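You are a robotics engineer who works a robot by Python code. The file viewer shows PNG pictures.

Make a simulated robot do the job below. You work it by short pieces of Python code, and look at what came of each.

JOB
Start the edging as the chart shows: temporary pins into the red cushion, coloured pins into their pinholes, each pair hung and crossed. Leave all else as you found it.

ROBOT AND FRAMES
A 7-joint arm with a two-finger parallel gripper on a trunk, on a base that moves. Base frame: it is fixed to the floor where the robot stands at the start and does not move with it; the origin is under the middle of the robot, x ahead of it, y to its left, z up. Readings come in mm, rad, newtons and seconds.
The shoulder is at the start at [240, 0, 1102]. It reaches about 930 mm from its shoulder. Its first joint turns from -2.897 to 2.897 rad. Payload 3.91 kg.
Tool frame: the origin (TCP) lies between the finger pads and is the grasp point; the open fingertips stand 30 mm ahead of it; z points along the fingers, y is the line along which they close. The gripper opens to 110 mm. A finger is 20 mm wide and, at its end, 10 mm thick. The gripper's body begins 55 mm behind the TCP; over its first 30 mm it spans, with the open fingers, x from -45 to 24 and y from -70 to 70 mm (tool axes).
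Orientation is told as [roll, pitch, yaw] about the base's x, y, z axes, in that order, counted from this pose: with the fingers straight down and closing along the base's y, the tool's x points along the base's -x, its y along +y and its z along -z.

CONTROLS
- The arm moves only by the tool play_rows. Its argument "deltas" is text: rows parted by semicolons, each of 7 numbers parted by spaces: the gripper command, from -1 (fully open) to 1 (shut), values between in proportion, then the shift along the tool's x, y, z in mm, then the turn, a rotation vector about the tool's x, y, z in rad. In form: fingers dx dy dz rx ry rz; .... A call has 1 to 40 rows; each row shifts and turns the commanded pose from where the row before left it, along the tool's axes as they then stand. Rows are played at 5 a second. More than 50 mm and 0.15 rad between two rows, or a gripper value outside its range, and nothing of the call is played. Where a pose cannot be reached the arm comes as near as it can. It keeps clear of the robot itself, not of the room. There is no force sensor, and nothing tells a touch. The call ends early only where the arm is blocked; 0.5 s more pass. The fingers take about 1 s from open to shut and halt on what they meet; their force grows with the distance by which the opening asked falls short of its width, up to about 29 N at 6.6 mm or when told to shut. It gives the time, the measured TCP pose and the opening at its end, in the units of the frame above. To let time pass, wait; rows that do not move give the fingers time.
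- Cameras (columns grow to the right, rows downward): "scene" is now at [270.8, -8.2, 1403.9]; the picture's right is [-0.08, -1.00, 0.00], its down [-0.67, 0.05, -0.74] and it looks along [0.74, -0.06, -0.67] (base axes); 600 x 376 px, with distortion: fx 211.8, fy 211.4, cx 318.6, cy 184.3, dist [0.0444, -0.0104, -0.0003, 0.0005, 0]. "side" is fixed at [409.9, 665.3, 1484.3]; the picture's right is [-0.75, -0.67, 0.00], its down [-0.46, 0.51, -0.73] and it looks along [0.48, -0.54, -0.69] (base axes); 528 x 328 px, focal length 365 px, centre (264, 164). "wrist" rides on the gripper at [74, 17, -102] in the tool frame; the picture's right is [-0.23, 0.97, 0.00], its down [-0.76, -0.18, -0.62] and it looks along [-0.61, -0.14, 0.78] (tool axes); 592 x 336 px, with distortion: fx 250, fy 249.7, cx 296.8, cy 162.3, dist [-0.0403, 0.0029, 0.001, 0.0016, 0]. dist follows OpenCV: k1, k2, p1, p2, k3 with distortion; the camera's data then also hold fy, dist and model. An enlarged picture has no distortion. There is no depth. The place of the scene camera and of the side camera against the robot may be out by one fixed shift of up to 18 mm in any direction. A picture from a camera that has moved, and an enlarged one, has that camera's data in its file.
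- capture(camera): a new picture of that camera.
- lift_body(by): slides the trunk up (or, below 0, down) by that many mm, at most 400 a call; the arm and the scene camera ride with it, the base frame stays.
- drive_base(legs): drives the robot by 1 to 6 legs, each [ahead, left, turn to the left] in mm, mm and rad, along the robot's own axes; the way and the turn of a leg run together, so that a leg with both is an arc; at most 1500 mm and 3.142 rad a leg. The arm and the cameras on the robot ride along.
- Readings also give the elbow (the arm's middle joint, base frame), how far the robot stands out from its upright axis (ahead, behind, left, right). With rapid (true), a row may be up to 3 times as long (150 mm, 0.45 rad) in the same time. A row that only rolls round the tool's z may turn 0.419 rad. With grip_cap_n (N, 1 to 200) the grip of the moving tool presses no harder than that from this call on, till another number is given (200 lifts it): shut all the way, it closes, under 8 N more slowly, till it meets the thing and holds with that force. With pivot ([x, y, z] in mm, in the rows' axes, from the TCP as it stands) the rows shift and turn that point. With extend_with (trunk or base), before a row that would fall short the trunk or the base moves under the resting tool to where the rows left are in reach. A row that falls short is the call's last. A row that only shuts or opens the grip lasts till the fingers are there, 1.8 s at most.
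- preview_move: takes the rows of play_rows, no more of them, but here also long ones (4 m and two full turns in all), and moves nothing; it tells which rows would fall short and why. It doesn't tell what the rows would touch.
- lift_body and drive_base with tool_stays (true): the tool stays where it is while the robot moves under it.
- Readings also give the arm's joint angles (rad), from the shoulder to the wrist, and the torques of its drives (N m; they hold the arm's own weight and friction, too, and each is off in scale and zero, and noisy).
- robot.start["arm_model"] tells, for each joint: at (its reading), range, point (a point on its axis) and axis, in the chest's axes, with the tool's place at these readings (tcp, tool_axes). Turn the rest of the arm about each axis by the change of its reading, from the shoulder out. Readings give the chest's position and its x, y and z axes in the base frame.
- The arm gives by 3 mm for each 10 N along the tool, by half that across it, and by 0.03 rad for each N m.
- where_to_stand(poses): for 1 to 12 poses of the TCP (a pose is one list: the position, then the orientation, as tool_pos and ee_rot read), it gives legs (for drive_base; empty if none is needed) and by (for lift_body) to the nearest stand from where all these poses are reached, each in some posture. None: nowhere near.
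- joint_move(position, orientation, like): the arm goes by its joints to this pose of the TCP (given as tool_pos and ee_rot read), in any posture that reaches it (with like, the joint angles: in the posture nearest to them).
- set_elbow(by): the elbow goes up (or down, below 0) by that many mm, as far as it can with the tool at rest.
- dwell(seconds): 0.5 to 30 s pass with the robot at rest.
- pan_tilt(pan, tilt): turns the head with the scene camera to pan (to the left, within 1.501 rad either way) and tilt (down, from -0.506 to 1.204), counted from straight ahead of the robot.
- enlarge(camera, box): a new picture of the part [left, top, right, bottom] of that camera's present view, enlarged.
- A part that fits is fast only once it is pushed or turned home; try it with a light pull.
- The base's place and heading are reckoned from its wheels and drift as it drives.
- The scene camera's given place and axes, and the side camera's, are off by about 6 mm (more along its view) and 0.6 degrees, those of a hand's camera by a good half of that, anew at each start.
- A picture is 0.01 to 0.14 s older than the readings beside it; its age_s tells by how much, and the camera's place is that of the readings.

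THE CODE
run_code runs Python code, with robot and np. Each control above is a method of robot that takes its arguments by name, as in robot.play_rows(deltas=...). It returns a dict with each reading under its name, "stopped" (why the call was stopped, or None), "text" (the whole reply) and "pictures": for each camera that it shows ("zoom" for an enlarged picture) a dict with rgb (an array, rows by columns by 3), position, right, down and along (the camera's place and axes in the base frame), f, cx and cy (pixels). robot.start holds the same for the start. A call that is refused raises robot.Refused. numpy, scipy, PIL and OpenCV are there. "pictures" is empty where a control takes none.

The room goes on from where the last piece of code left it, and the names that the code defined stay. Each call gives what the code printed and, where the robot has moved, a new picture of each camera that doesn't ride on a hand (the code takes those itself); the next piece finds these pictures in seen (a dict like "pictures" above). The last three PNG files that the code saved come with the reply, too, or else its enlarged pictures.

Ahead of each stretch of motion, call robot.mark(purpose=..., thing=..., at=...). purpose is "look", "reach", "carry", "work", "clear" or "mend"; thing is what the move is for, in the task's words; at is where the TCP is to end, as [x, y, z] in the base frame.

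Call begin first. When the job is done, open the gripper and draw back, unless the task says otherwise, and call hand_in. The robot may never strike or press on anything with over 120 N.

Request:
begin()

```text
The code runs in /workdir/runs/start0.
time: 0.0
tool_pos: [534.8, -293.4, 1102.9]
ee_rot: [-0.001, -0.002, 0.0]
grip_width: 110.1
joint angles: [-0.18, 1.702, 1.103, 1.943, 1.262, 1.95, 1.288]
joint torques: [-0.23, 13.61, -7.75, -0.82, 0.11, 0.15, 0.02]
elbow: [595.5, 31.0, 1162.6]
trunk travel left (down, up): [-617.0, 66.0]
robot x, y, heading: [-4.4, 2.3, 0.005]
stands out: [660.0, 340.0, 340.0, 365.0]
chest position: [140.5, -0.2, 1100.9]
chest axes: [[1.0, 0.0, 0.0], [0.0, 1.0, 0.0], [0.0, 0.0, 1.0]]
head pan, tilt: [-0.08, 0.737]
at 0 s; pictures: scene, side
```

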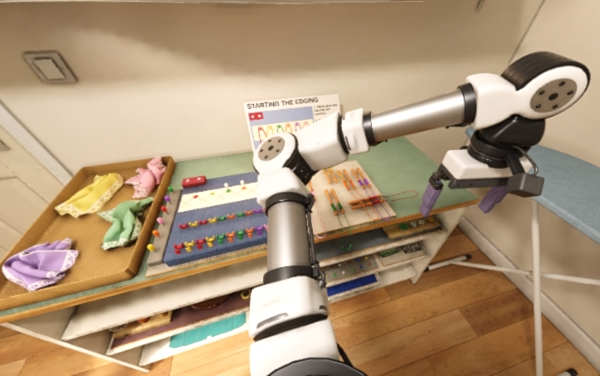

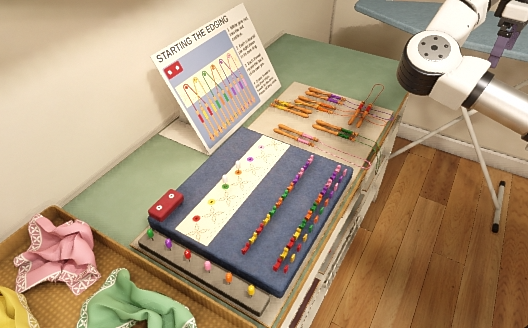

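```python
print({k:(v if k not in('pictures','arm_model','text') else '..') for k,v in robot.start.items()})
print(robot.start['arm_model'])
r=robot.enlarge(camera='side',box=[140,0,300,160])
print(r['text'])
r=robot.enlarge(camera='side',box=[240,60,400,200])
r=robot.enlarge(camera='side',box=[125,130,365,328])
```

```text
{'stopped': None, 'text': '..', 'time': 0.0, 'tool_pos': [534.8, -293.4, 1102.9], 'ee_rot': [-0.001, -0.002, 0.0], 'grip_width': 110.1, 'joint angles': [-0.18, 1.702, 1.103, 1.943, 1.262, 1.95, 1.288], 'joint torques': [-0.23, 13.61, -7.75, -0.82, 0.11, 0.15, 0.02], 'elbow': [595.5, 31.0, 1162.6], 'trunk travel left (down, up)': [-617.0, 66.0], 'robot x, y, heading': [-4.4, 2.3, 0.005], 'stands out': [660.0, 340.0, 340.0, 365.0], 'chest position': [140.5, -0.2, 1100.9], 'chest axes': [[1.0, 0.0, 0.0], [0.0, 1.0, 0.0], [0.0, 0.0, 1.0]], 'head pan, tilt': [-0.08, 0.737], 'pictures': '..', 'arm_model': '..'}
{'at': [-0.17907, 1.70082, 1.10287, 1.94238, 1.261, 1.94918, 1.2877], 'range': [[-2.86234, 2.86234], [-1.15192, 2.16421], [-2.56563, 2.56563], [0.03491, 2.56563], [-2.86234, 2.86234], [-2.00713, 2.00713], [-3.00197, 3.00197]], 'point': [[100.0, 0.0, 100.0], [100.0, 0.0, 0.0], [205.4, 19.1, 14.0], [454.8, 32.2, 62.5], [458.3, -76.1, 115.0], [394.7, -294.5, 205.5], [394.7, -294.5, 135.5]], 'axis': [[0.0, 0.0, -1.0], [0.1781, -0.984, 0.0], [0.9757, 0.1766, 0.1297], [0.1943, -0.4231, -0.885], [-0.2598, -0.8922, 0.3695], [0.9601, -0.2796, 0.0], [0.0, -0.0001, -1.0]], 'slides': [False, False, False, False, False, False, False], 'tcp': [394.7, -294.5, 0.5], 'tool_axes': [[-1.0, 0.0002, 0.0], [0.0002, 1.0, -0.0001], [0.0, -0.0001, -1.0]]}
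2.05 times; it has an f, cx and cy of its own
at 0 s; pictures: 002_zoom.png, 003_zoom.png, 004_zoom.png
```

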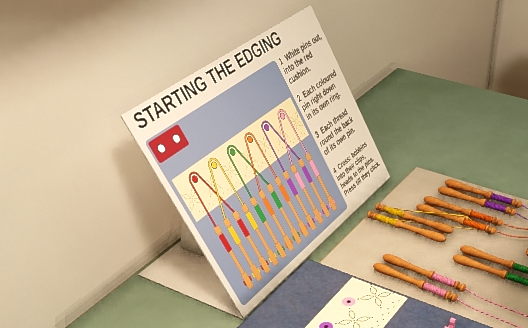

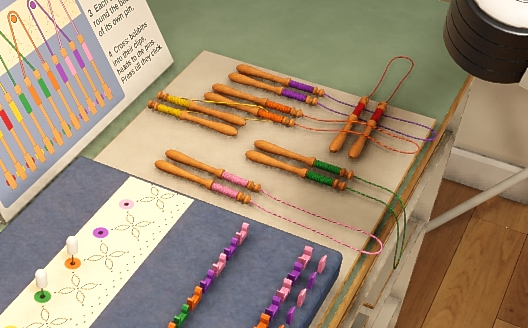

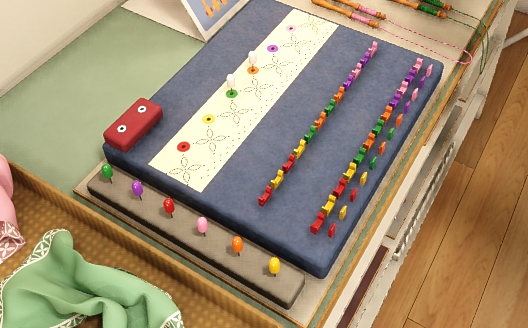

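```python
from PIL import Image
import cv2
def Z(cam,box,name=None,s=2):
    r=robot.enlarge(camera=cam,box=box)
    p=r['pictures']['zoom']
    if name:
        im=Image.fromarray(p['rgb']); im=im.resize((int(im.width*s),int(im.height*s)),Image.LANCZOS); im.save(name)
    return p
a=Z('side',[220,10,290,130],'a.png',3)
b=Z('side',[170,40,260,140],'b.png',3)
c=Z('scene',[240,90,345,155],'c.png',2)
print({k:v for k,v in a.items() if k!='rgb'}, a['rgb'].shape)
print({k:v for k,v in robot.start['pictures']['scene'].items() if k!='rgb'})
```

```text
{'position': array([ 409.9,  665.3, 1484.3]), 'right': array([-0.7462, -0.6657,  0.    ]), 'down': array([-0.4564,  0.5116, -0.728 ]), 'along': array([ 0.4846, -0.5432, -0.6856]), 'f': 997.2, 'cx': 288.6, 'cy': 420.9, 'age_s': 0.053} (328, 528, 3)
{'position': array([ 270.8,   -8.2, 1403.9]), 'right': array([-0.0806, -0.9967,  0.    ]), 'down': array([-0.6698,  0.0542, -0.7405]), 'along': array([ 0.7381, -0.0597, -0.672 ]), 'f': 211.8, 'cx': 318.6, 'cy': 184.3, 'fy': 211.4, 'dist': array([ 0.0444, -0.0104, -0.0003,  0.0005,  0.    ]), 'model': 'radial', 'age_s': 0.03}
at 0 s; pictures: a.png, b.png, c.png
```

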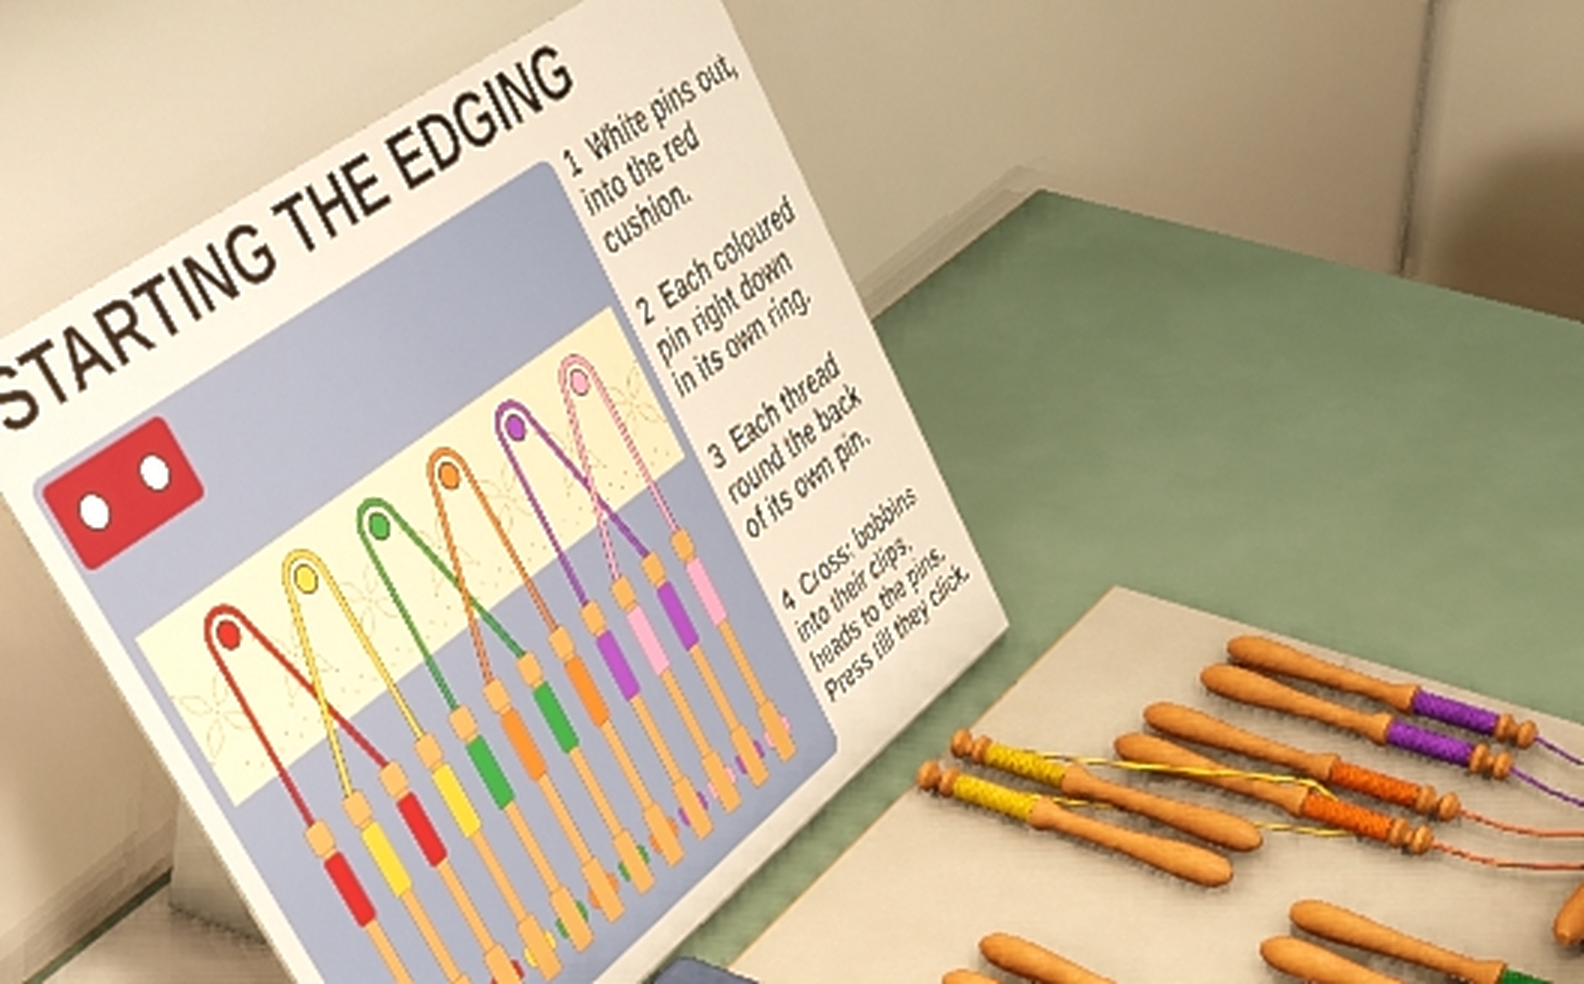

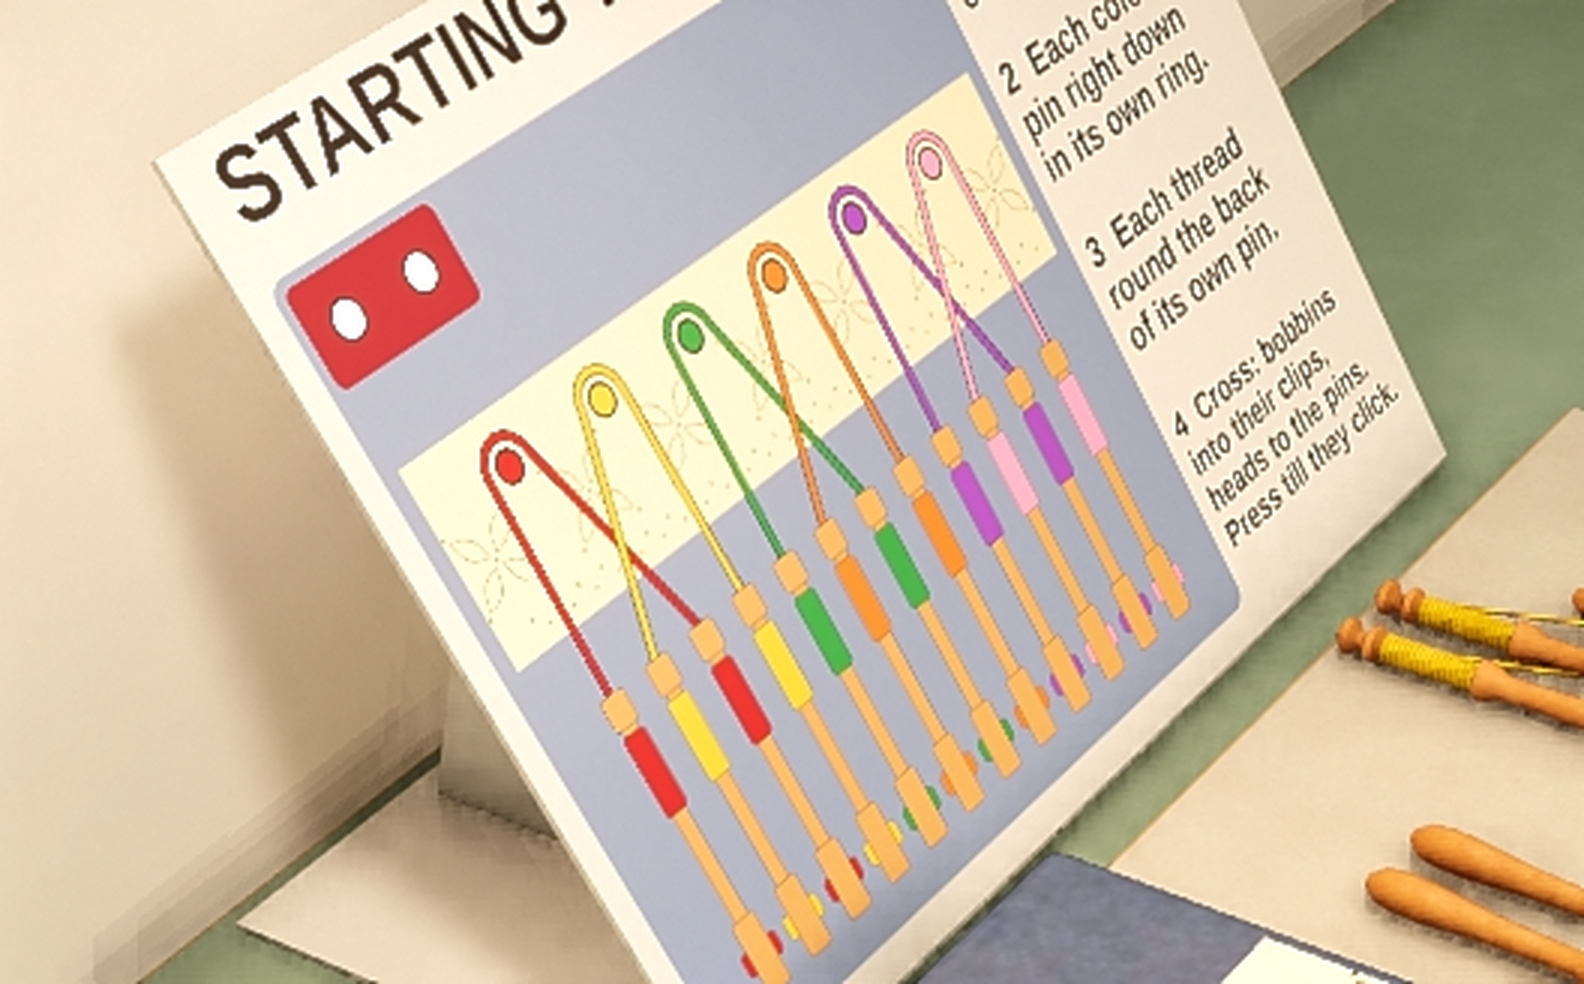

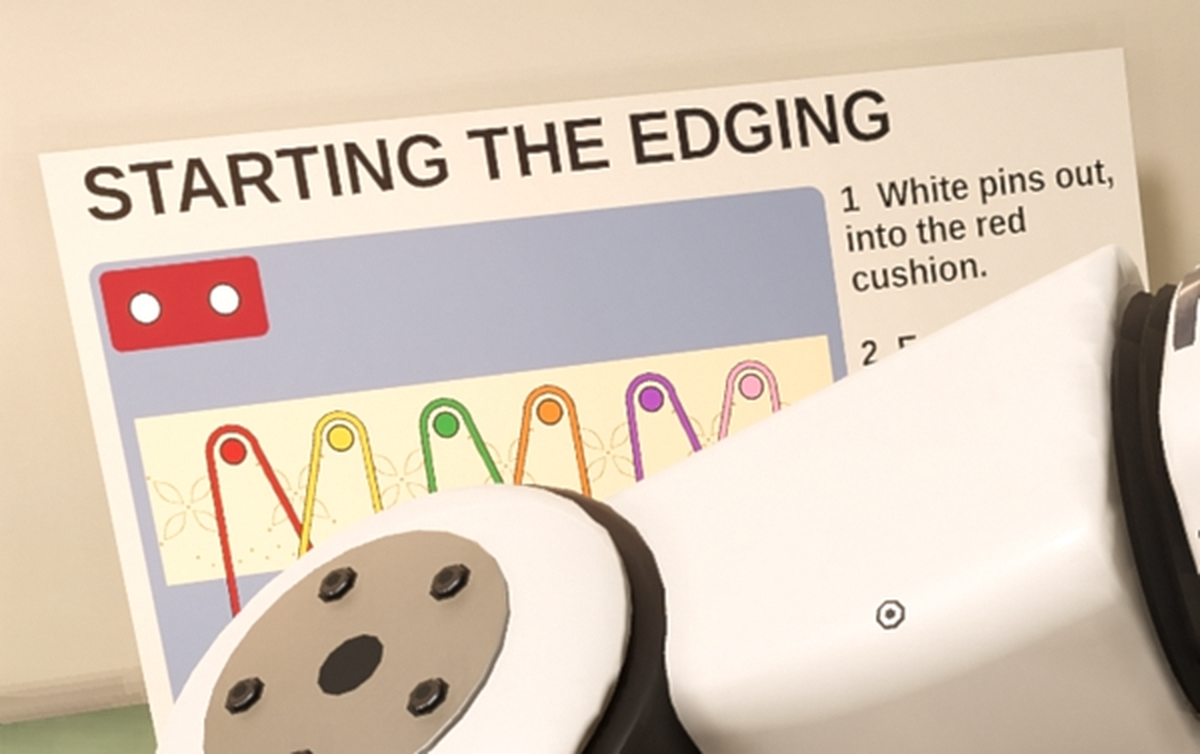

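```python
a=Z('side',[180,65,240,105],'a.png',2)
b=Z('side',[230,200,330,285],'b.png',3)
c=Z('side',[135,170,235,270],'c.png',3)
```

```text
at 0 s; pictures: a.png, b.png, c.png
```

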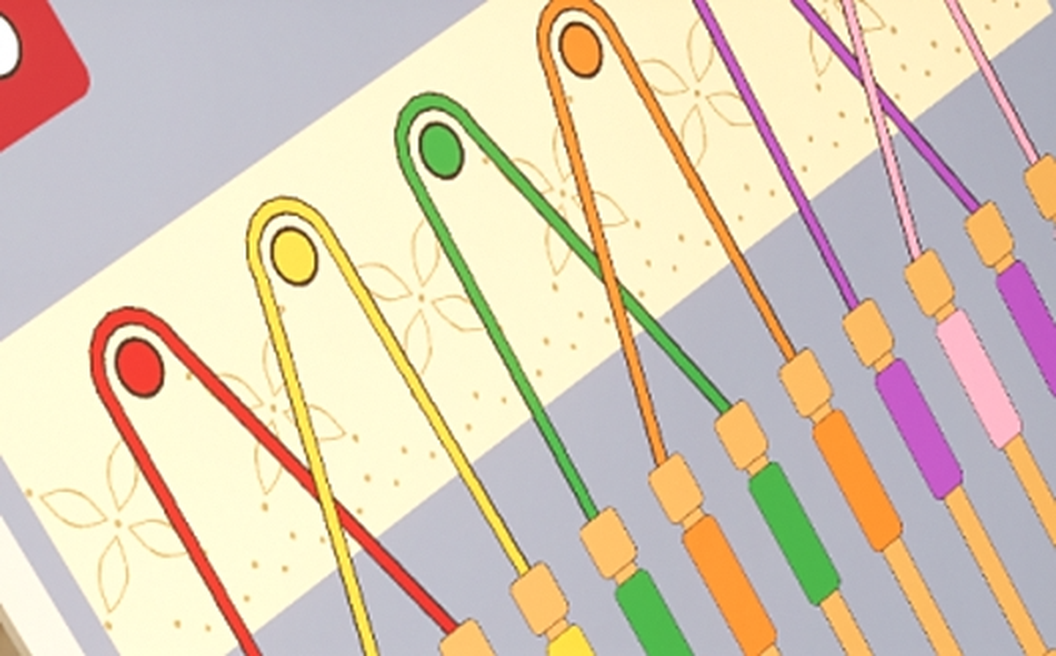

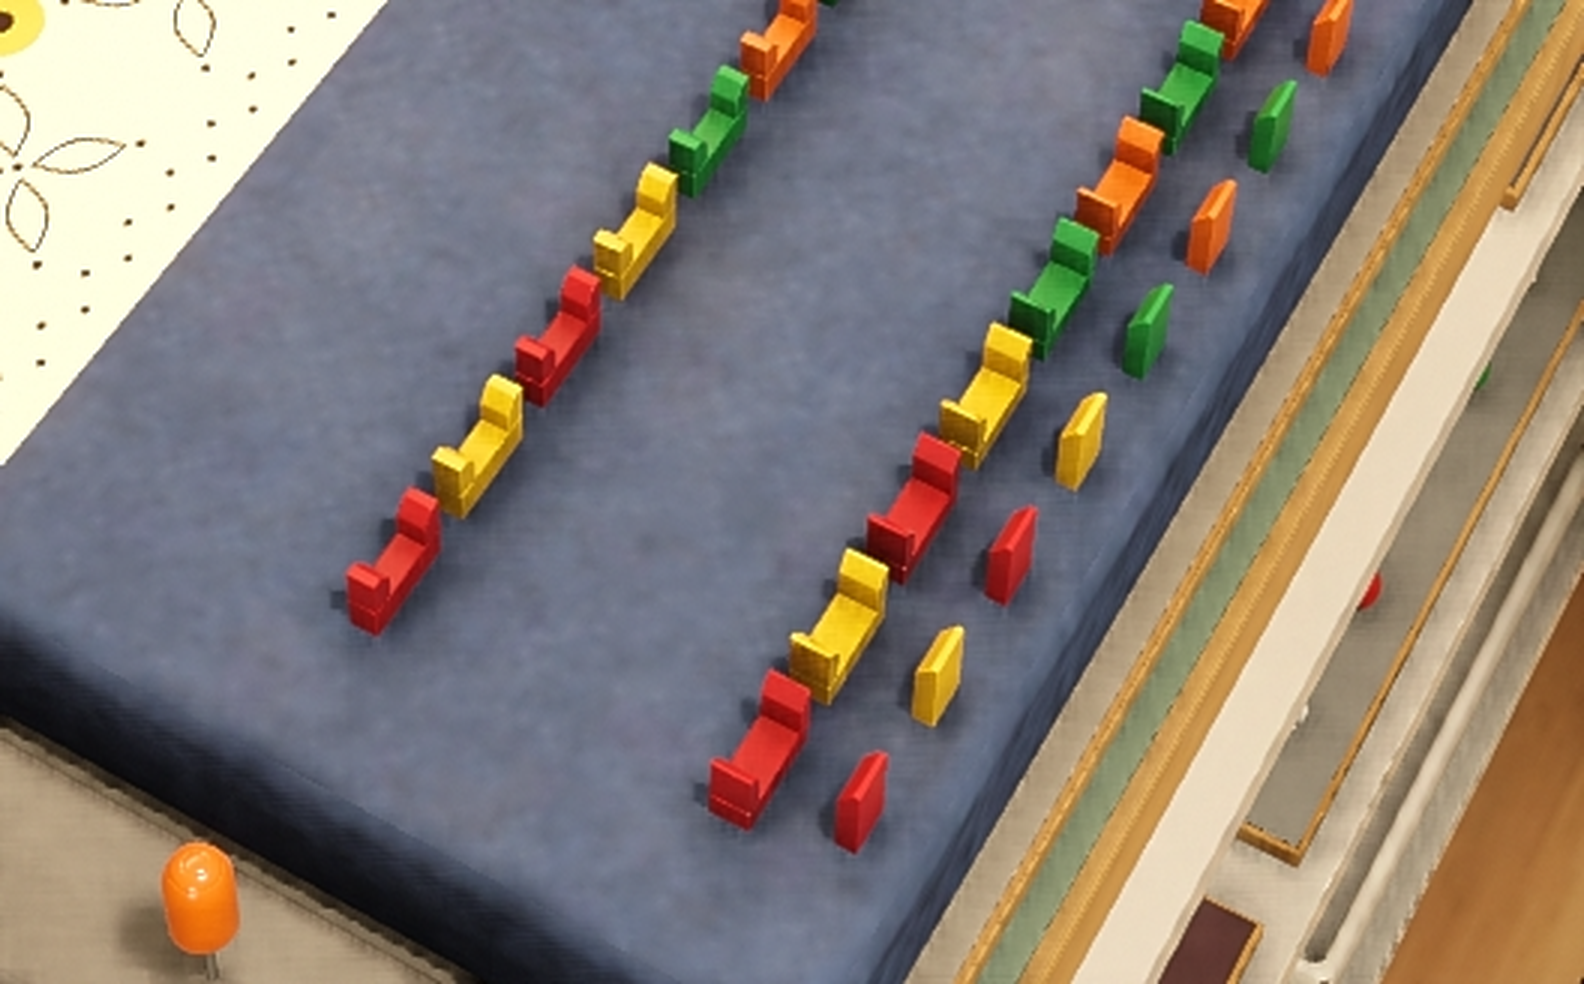

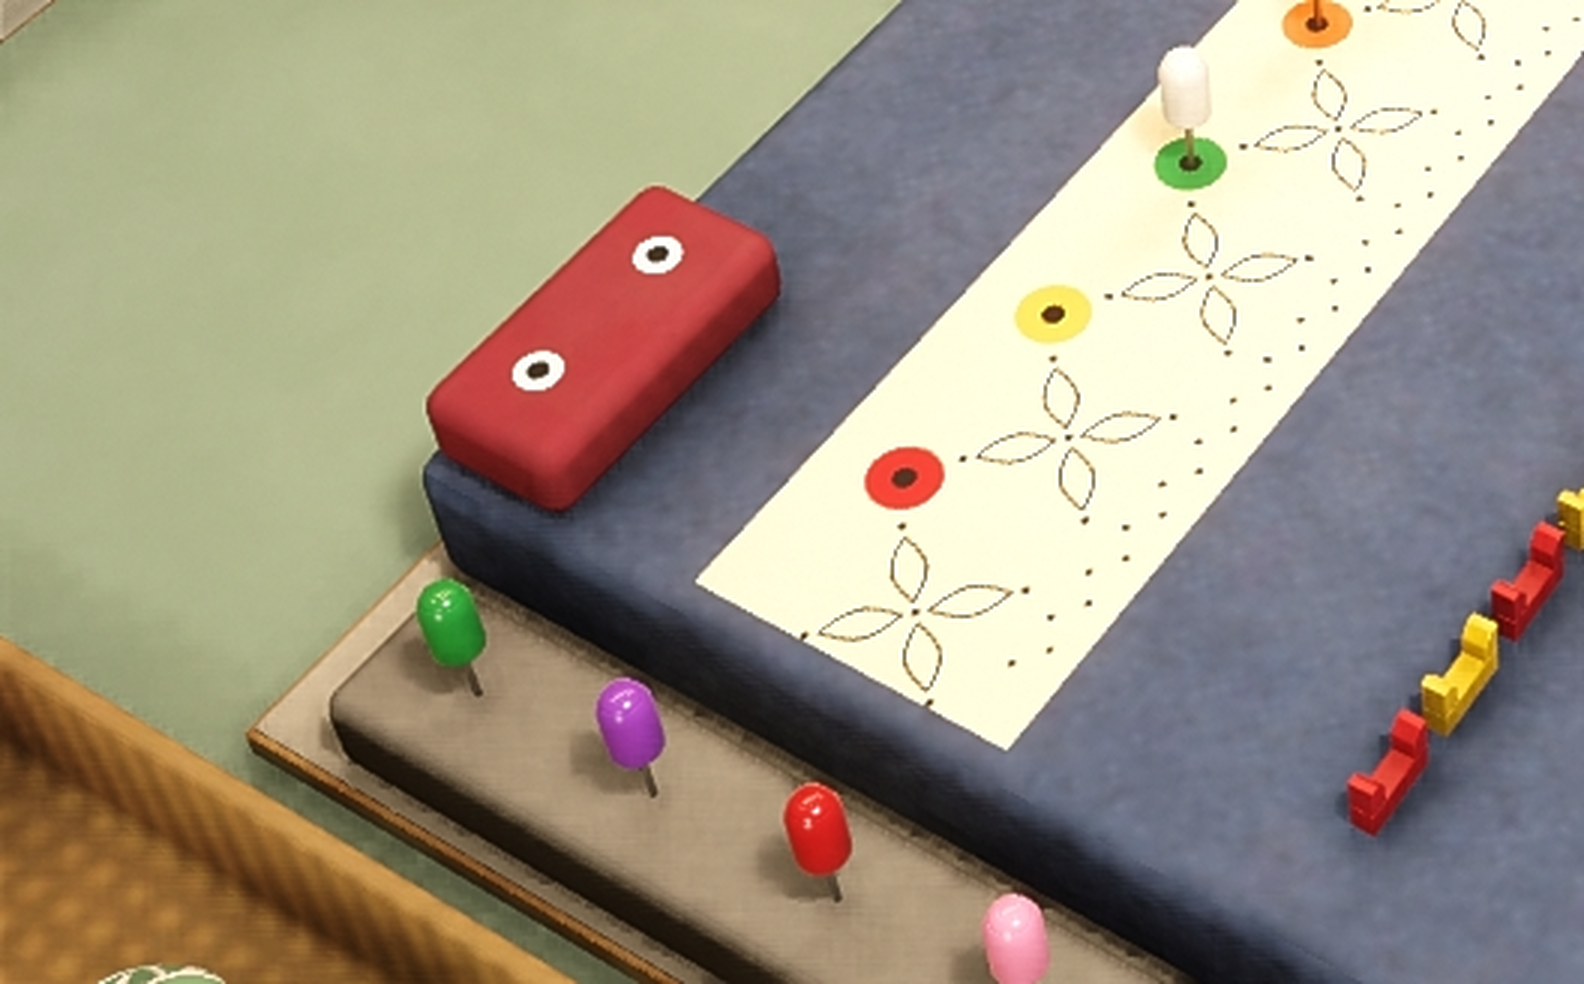

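```python
a=Z('scene',[300,150,430,240],'a.png',2.5)
b=Z('scene',[135,165,275,280],'b.png',2.5)
c=Z('side',[265,78,395,175],'c.png',3)
```

```text
at 0 s; pictures: a.png, b.png, c.png
```

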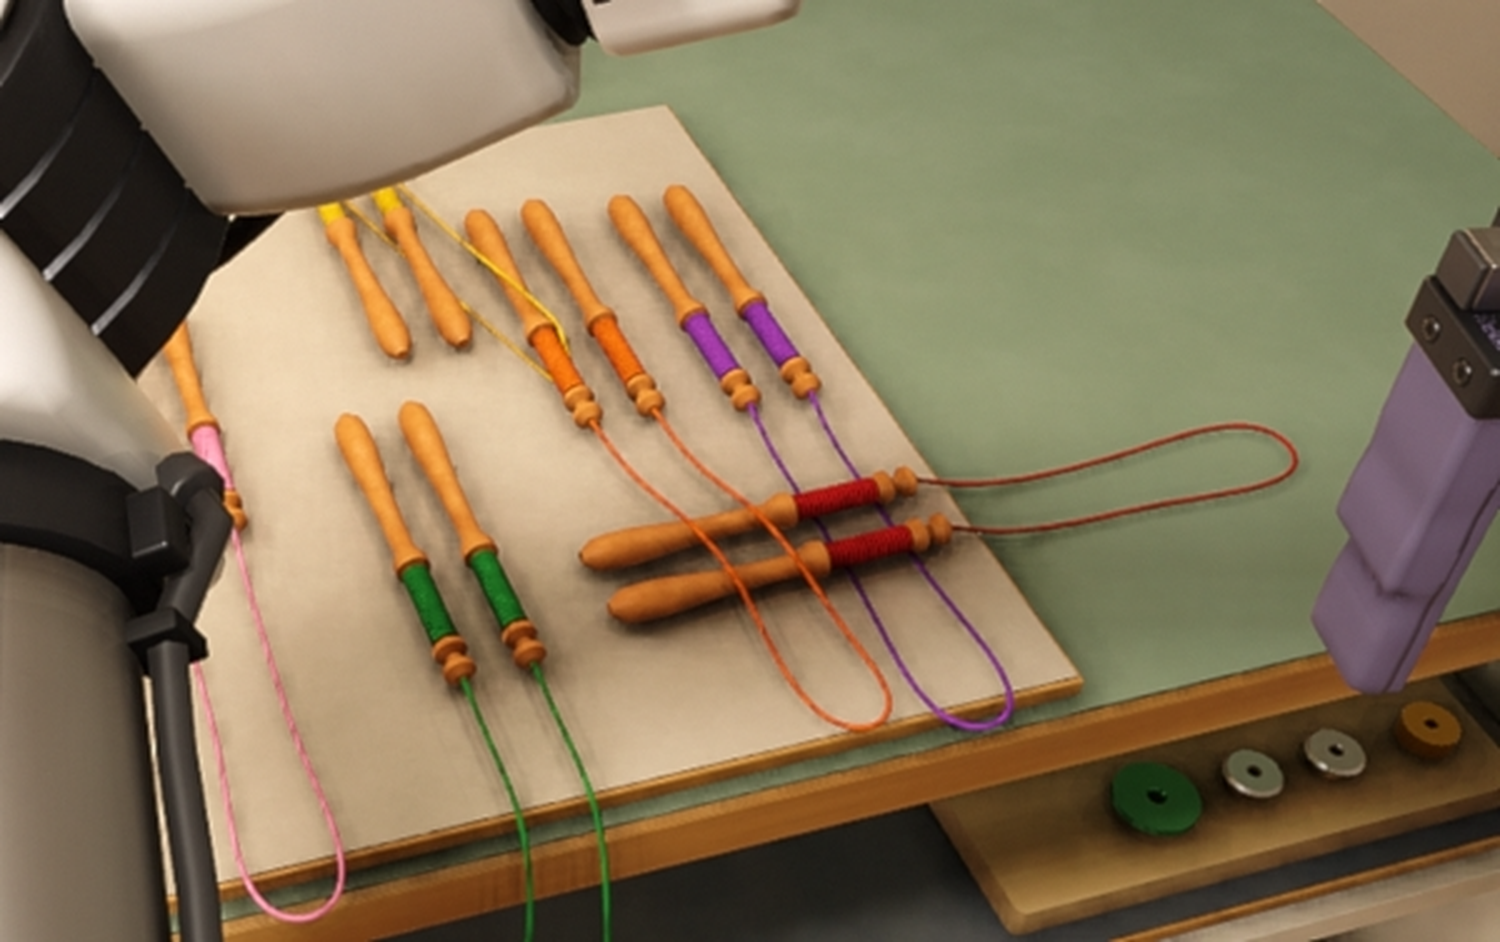

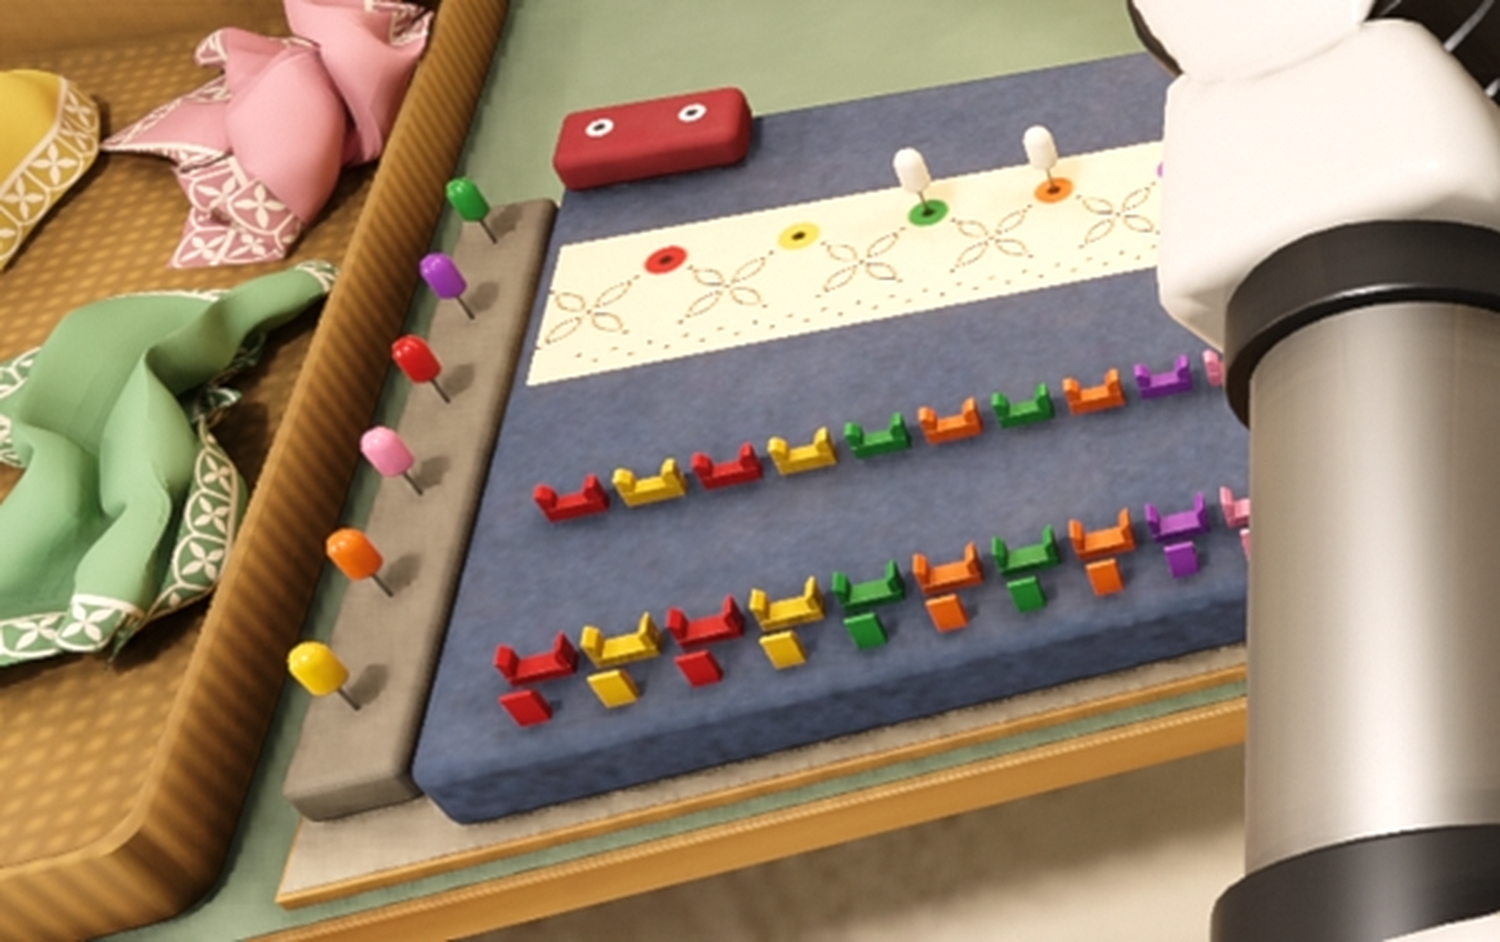

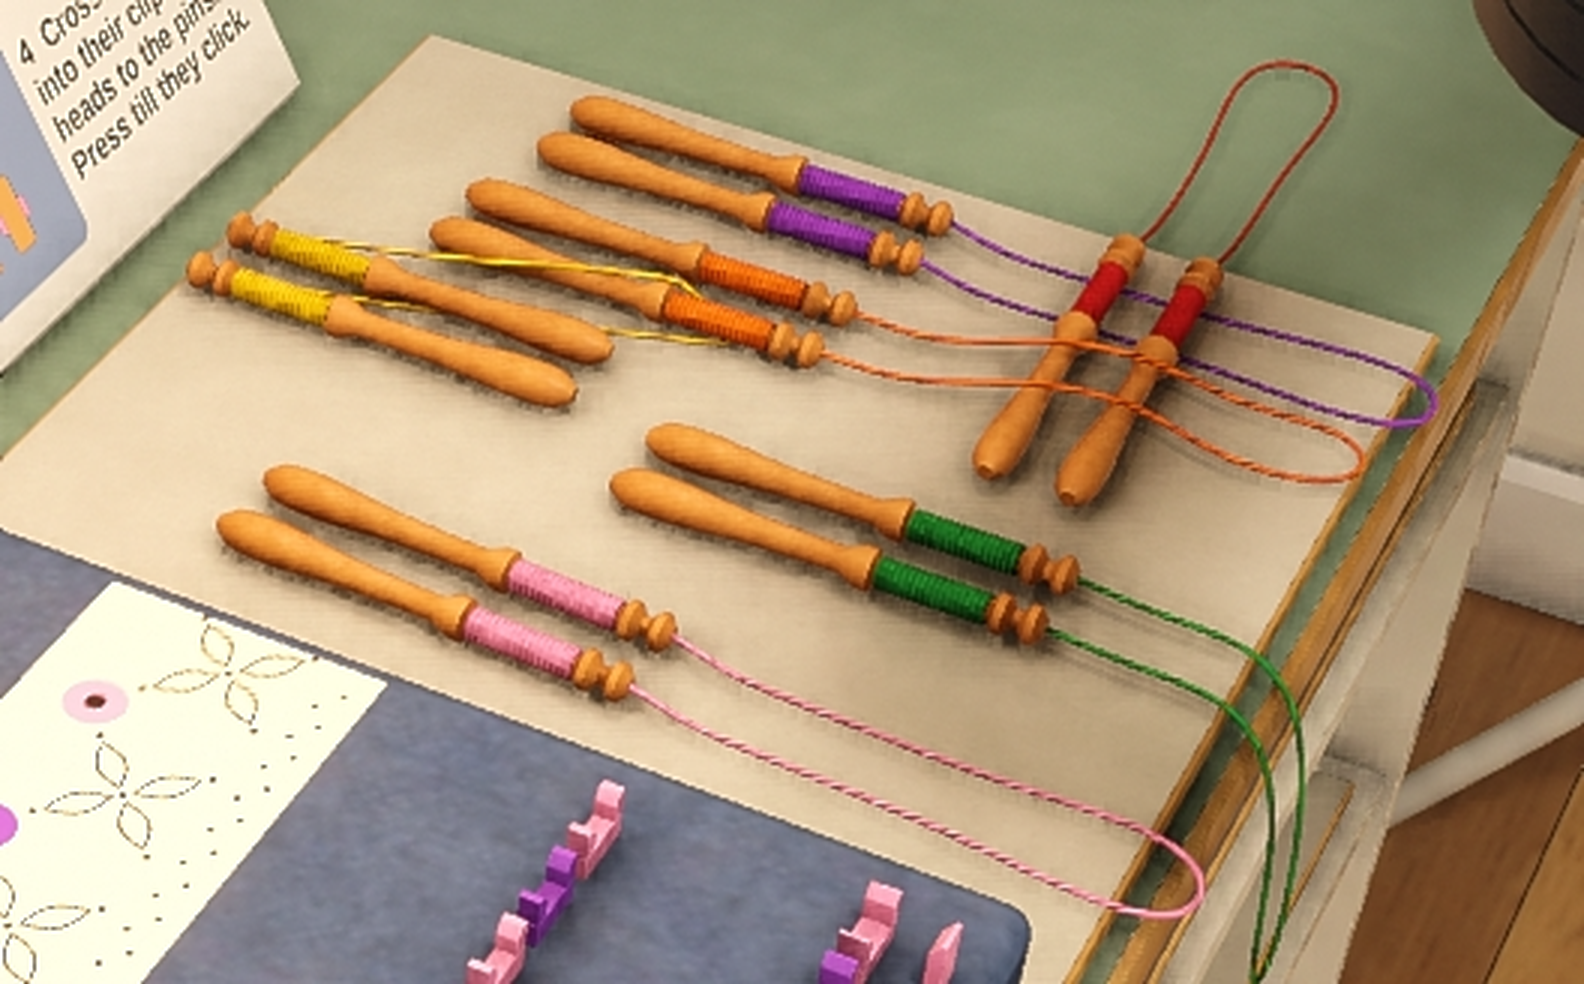

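```python
a=Z('side',[268,92,328,122],'a.png',3)
b=Z('scene',[320,160,370,195],'b.png',2.5)
c=Z('side',[335,80,395,130],'c.png',2.5)
```

```text
at 0 s; pictures: a.png, b.png, c.png
```

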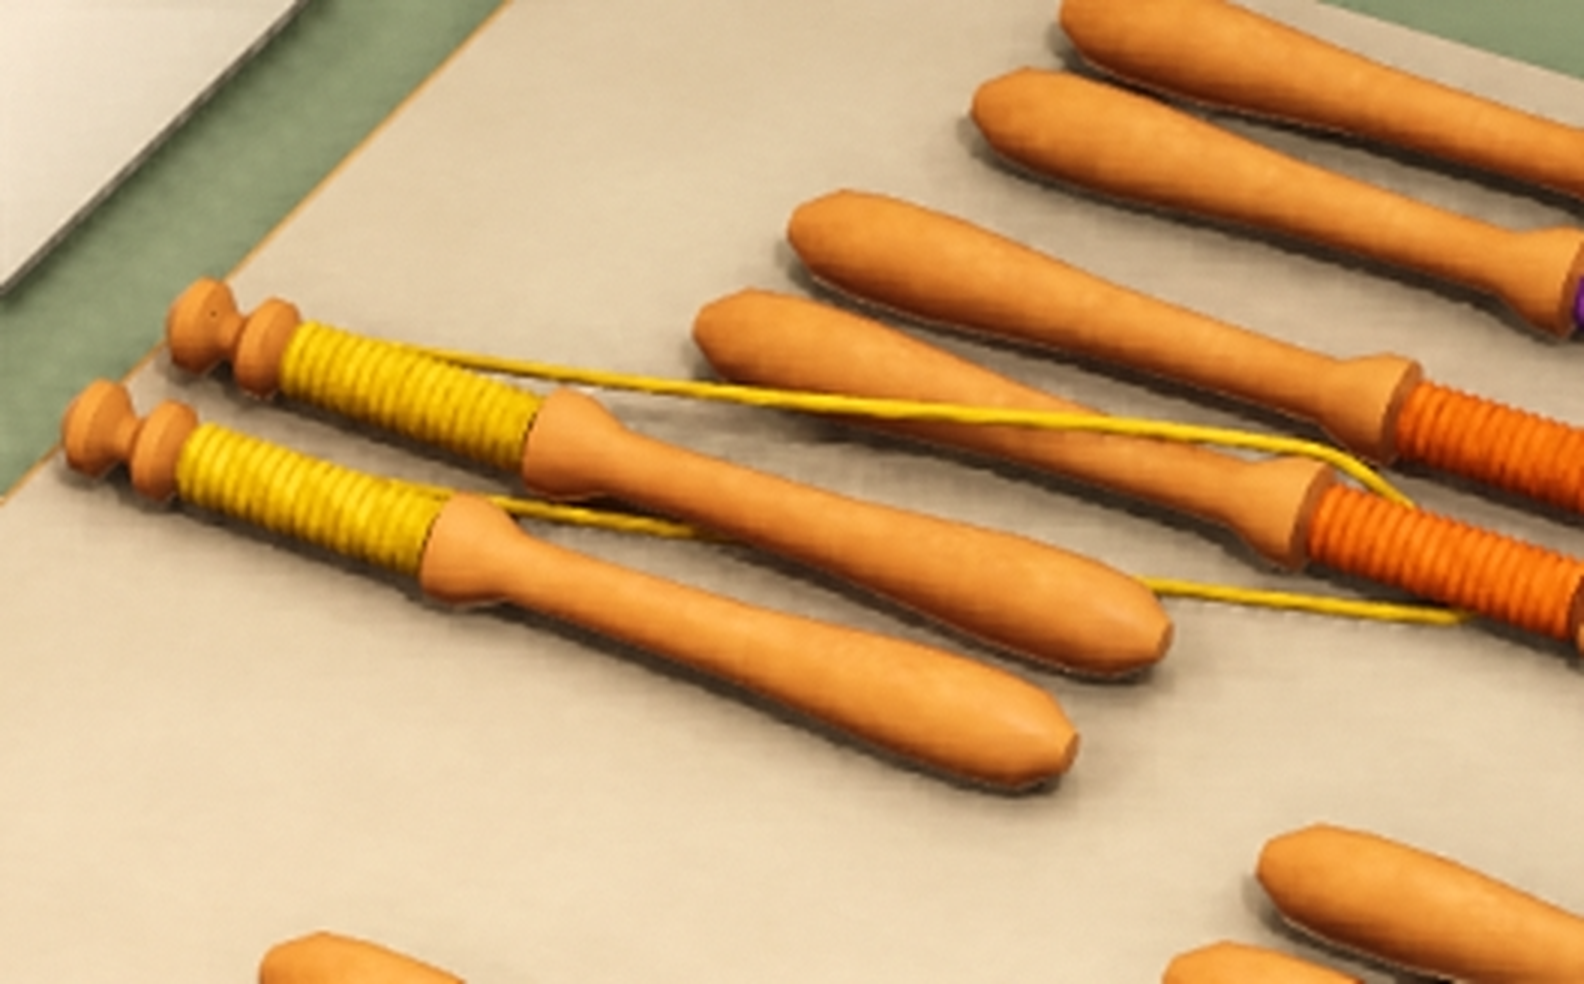

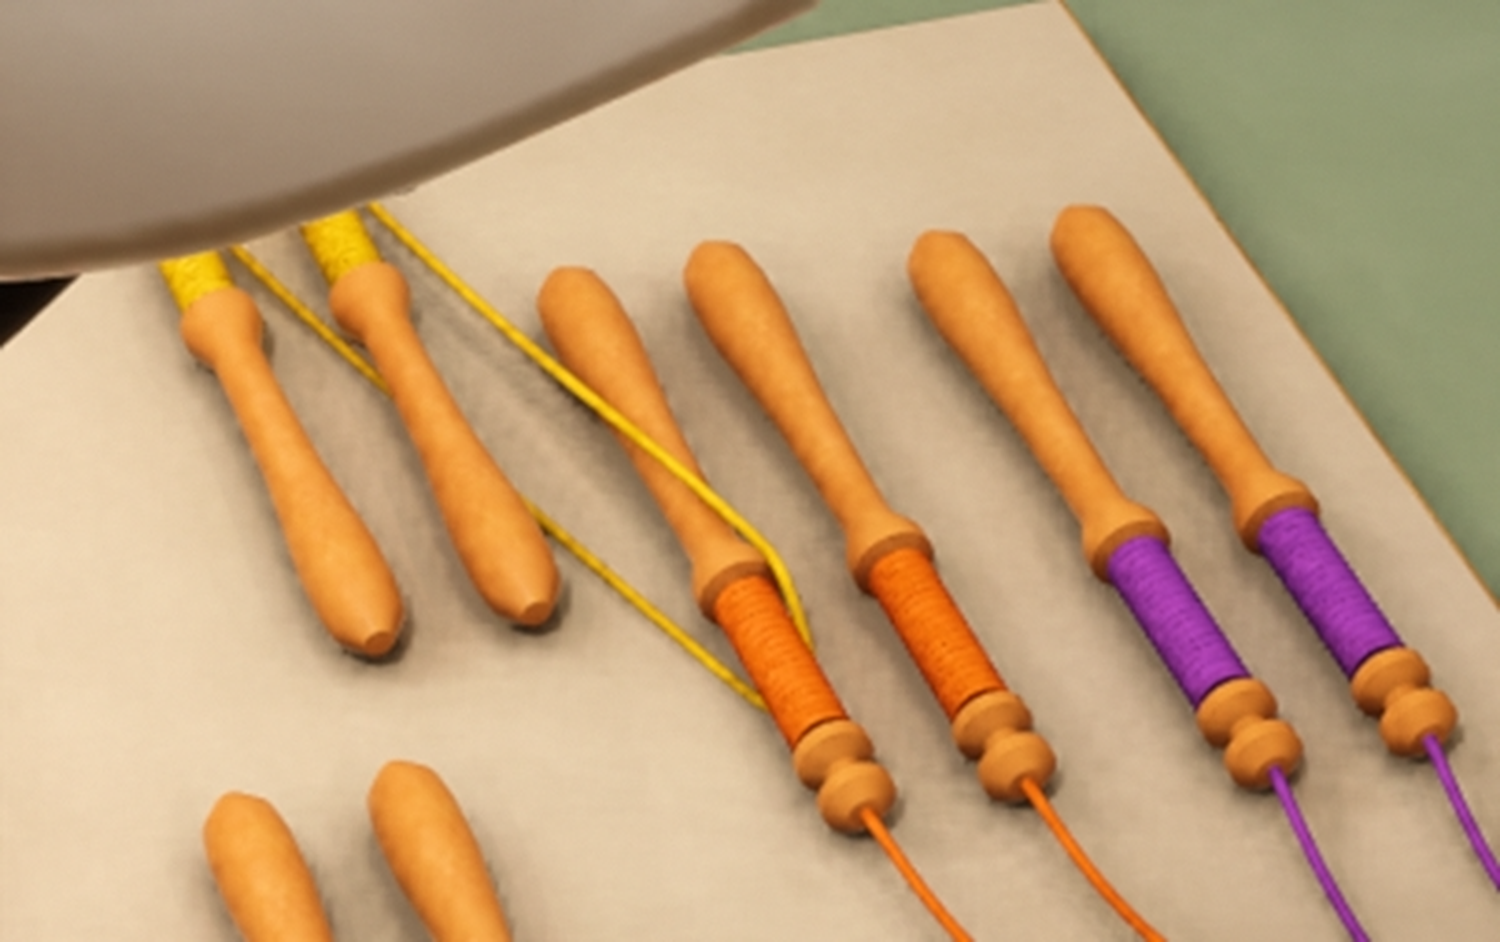

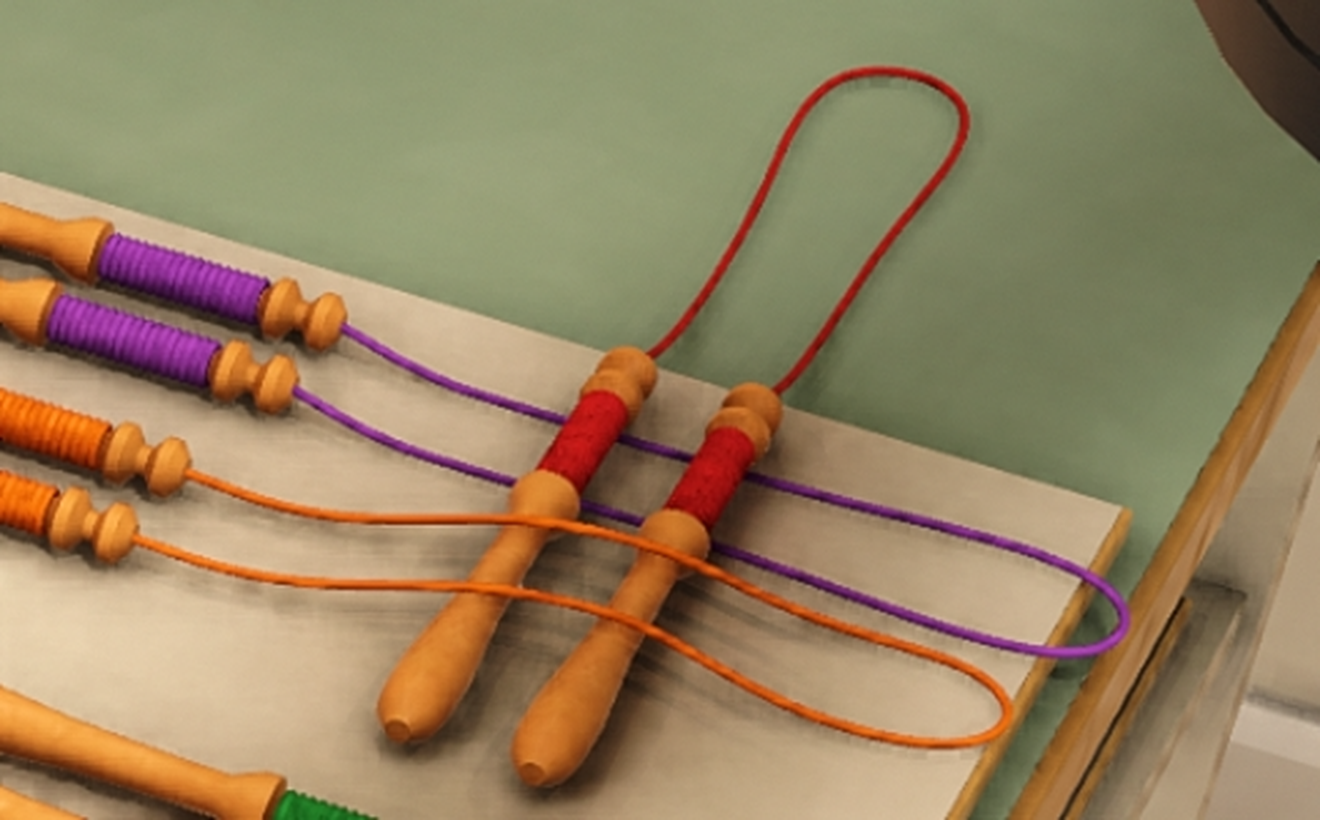

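```python
from scipy.spatial.transform import Rotation as Rot
from scipy.optimize import least_squares
np.set_printoptions(precision=2,suppress=True,linewidth=160)
def ray(p,u,v):
    if 'dist' in p and p['dist'] is not None:
        K=np.array([[p['f'],0,p['cx']],[0,p.get('fy',p['f']),p['cy']],[0,0,1]])
        x,y=cv2.undistortPoints(np.array([[[u,v]]],float),K,np.array(p['dist'],float))[0,0]
    else:
        x=(u-p['cx'])/p['f']; y=(v-p['cy'])/p['f']
    d=p['along']+x*p['right']+y*p['down']
    return np.array(p['position'],float),d/np.linalg.norm(d)
def tri(rays):
    A=np.zeros((3,3));b=np.zeros(3)
    for o,d in rays:
        M=np.eye(3)-np.outer(d,d);A+=M;b+=M@o
    X=np.linalg.solve(A,b)
    return X,[np.linalg.norm(np.cross(X-o,d)) for o,d in rays]
def onz(p,u,v,z):
    o,d=ray(p,u,v);return o+d*(z-o[2])/d[2]
sc1=Z('scene',[135,165,275,280]); sd1=Z('side',[135,170,235,270]); sd2=Z('side',[230,200,330,285])
sc2=Z('scene',[300,150,430,240]); sd3=Z('side',[265,78,395,175])
def T(a,pa,sa,b,pb,sb):
    return tri([ray(a,pa[0]/sa,pa[1]/sa),ray(b,pb[0]/sb,pb[1]/sb)])
for n,pa,pb in [('red',(666,260),(904,477)),('yel',(798,236),(1053,314)),('grn',(928,212),(1190,162)),('org',(1053,190),(1317,23)),('c1',(599,127),(538,370)),('c2',(692,112),(657,254)),
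  ('gpinbase',(494,242),(479,694)),('ppinbase',(472,318),(654,796)),('rpinbase',(448,402),(839,899)),('gpinhead',(467,199),(451,622)),('ppinhead',(443,276),(630,723)),('rpinhead',(416,359),(817,829)),('whead',(912,171),(1184,88)),('paperBL',(528,384),(1006,749)),('paperTL',(563,245),(696,580))]:
    print(n,*T(sc1,pa,2.5,sd1,pb,3))
for n,pa,pb in [('clip1a',(571,505),(393,578)),('clip1b',(536,667),(760,765)),('stop1',(521,693),(865,770)),('clip2a',(650,488),(477,458)),('clip2b',(620,648),(838,640)),('clip8b',(1101,541),(1243,5))]:
    print(n,*T(sc1,pa,2.5,sd2,pb,3))
for n,pa,pb in [('g1tail',(347,416),(612,485)),('g1head',(463,680),(1047,630)),('g2tail',(411,403),(647,438)),('g2head',(533,664),(1079,579)),('r1tail',(581,556),(987,471)),('r1head',(917,481),(1143,240)),('r2tail',(610,607),(1068,497)),('r2head',(952,528),(1220,262)),('rloop',(1296,457),(1290,63)),('matcorner',(1082,679),(1438,336)),('matcorner2',(666,105),(431,35)),('y1tail',(400,354),(573,395)),('y2tail',(461,343),(609,350))]:
    print(n,*T(sc2,pa,2.5,sd3,pb,3))
w=robot.capture(camera='wrist'); print(w.keys()); print(w['text'])
Image.fromarray(w['pictures']['wrist']['rgb']).resize((1184,672)).save('a.png')
```

```text
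red [851.67 391.39 848.87] [np.float64(1.6867420265484583), np.float64(1.6867420265483062)]
yel [862.4  337.11 848.91] [np.float64(1.6394859961822412), np.float64(1.6394859961824175)]
grn [873.77 282.27 848.74] [np.float64(1.607695770533926), np.float64(1.6076957705339685)]
org [884.4  227.79 848.69] [np.float64(1.7583486786288558), np.float64(1.758348678629237)]
c1 [918.95 435.42 871.75] [np.float64(1.4639231116794122), np.float64(1.4639231116793443)]
c2 [927.27 396.45 871.15] [np.float64(1.5082652943399253), np.float64(1.50826529433997)]
gpinbase [884.92 484.82 834.57] [np.float64(1.6568352352695341), np.float64(1.656835235269867)]
ppinbase [836.92 475.33 833.84] [np.float64(1.4403255457096265), np.float64(1.440325545709227)]
rpinbase [788.59 465.35 833.55] [np.float64(1.6799914547516785), np.float64(1.6799914547515329)]
gpinhead [885.2  485.21 861.24] [np.float64(1.2862331225769223), np.float64(1.2862331225772234)]
ppinhead [836.98 475.6  860.57] [np.float64(1.4818447796566498), np.float64(1.4818447796569605)]
rpinhead [788.85 466.14 860.36] [np.float64(1.449954337222705), np.float64(1.4499543372227932)]
whead [873.39 282.07 874.52] [np.float64(1.5270781466687373), np.float64(1.5270781466691083)]
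paperBL [781.71 423.78 848.75] [np.float64(1.320923679241374), np.float64(1.3209236792414)]
paperTL [863.66 439.97 849.71] [np.float64(1.2818309089616724), np.float64(1.2818309089617559)]
clip1a [713.77 379.52 853.07] [np.float64(1.5947123077518675), np.float64(1.5947123077518295)]
clip1b [642.19 364.97 853.05] [np.float64(1.8007957685829876), np.float64(1.8007957685832272)]
stop1 [624.97 359.03 863.47] [np.float64(1.6368989697023335), np.float64(1.6368989697025038)]
clip2a [719.57 351.77 853.41] [np.float64(1.7513604972195012), np.float64(1.7513604972197323)]
clip2b [647.61 337.77 853.35] [np.float64(1.8775553553495479), np.float64(1.877555355349586)]
clip8b [680.29 173.08 853.01] [np.float64(1.4899137504026185), np.float64(1.4899137504026387)]
g1tail [886.03 -87.51 813.37] [np.float64(1.1249676006366363), np.float64(1.1249676006366407)]
g1head [ 752.57 -113.26  814.42] [np.float64(1.7278462457424175), np.float64(1.727846245742289)]
g2tail [ 891.71 -113.18  813.32] [np.float64(1.3776464564127204), np.float64(1.3776464564128625)]
g2head [ 757.3  -138.23  815.16] [np.float64(1.9338606207807152), np.float64(1.9338606207804792)]
r1tail [ 804.36 -163.57  816.21] [np.float64(1.6014230756847174), np.float64(1.6014230756848145)]
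r1head [ 828.71 -293.77  820.89] [np.float64(2.6731948699582637), np.float64(2.673194869958296)]
r2tail [ 780.1  -169.46  815.53] [np.float64(1.622207226718338), np.float64(1.6222072267183396)]
r2head [ 804.28 -299.34  820.79] [np.float64(2.603396481295567), np.float64(2.603396481295663)]
rloop [ 861.5  -462.66  792.49] [np.float64(6.271386596504664), np.float64(6.2713865965045414)]
matcorner [ 740.82 -327.85  808.23] [np.float64(1.7524593578065957), np.float64(1.7524593578066514)]
matcorner2 [1086.94 -256.6   809.17] [np.float64(3.123207924484907), np.float64(3.1232079244846287)]
y1tail [ 918.71 -112.25  815.78] [np.float64(2.145123469937939), np.float64(2.145123469937843)]
y2tail [ 923.51 -137.44  816.24] [np.float64(2.672098843427996), np.float64(2.6720988434275847)]
dict_keys(['stopped', 'text', 'taken', 'pictures'])
taken
at 0 s; pictures: a.png
```

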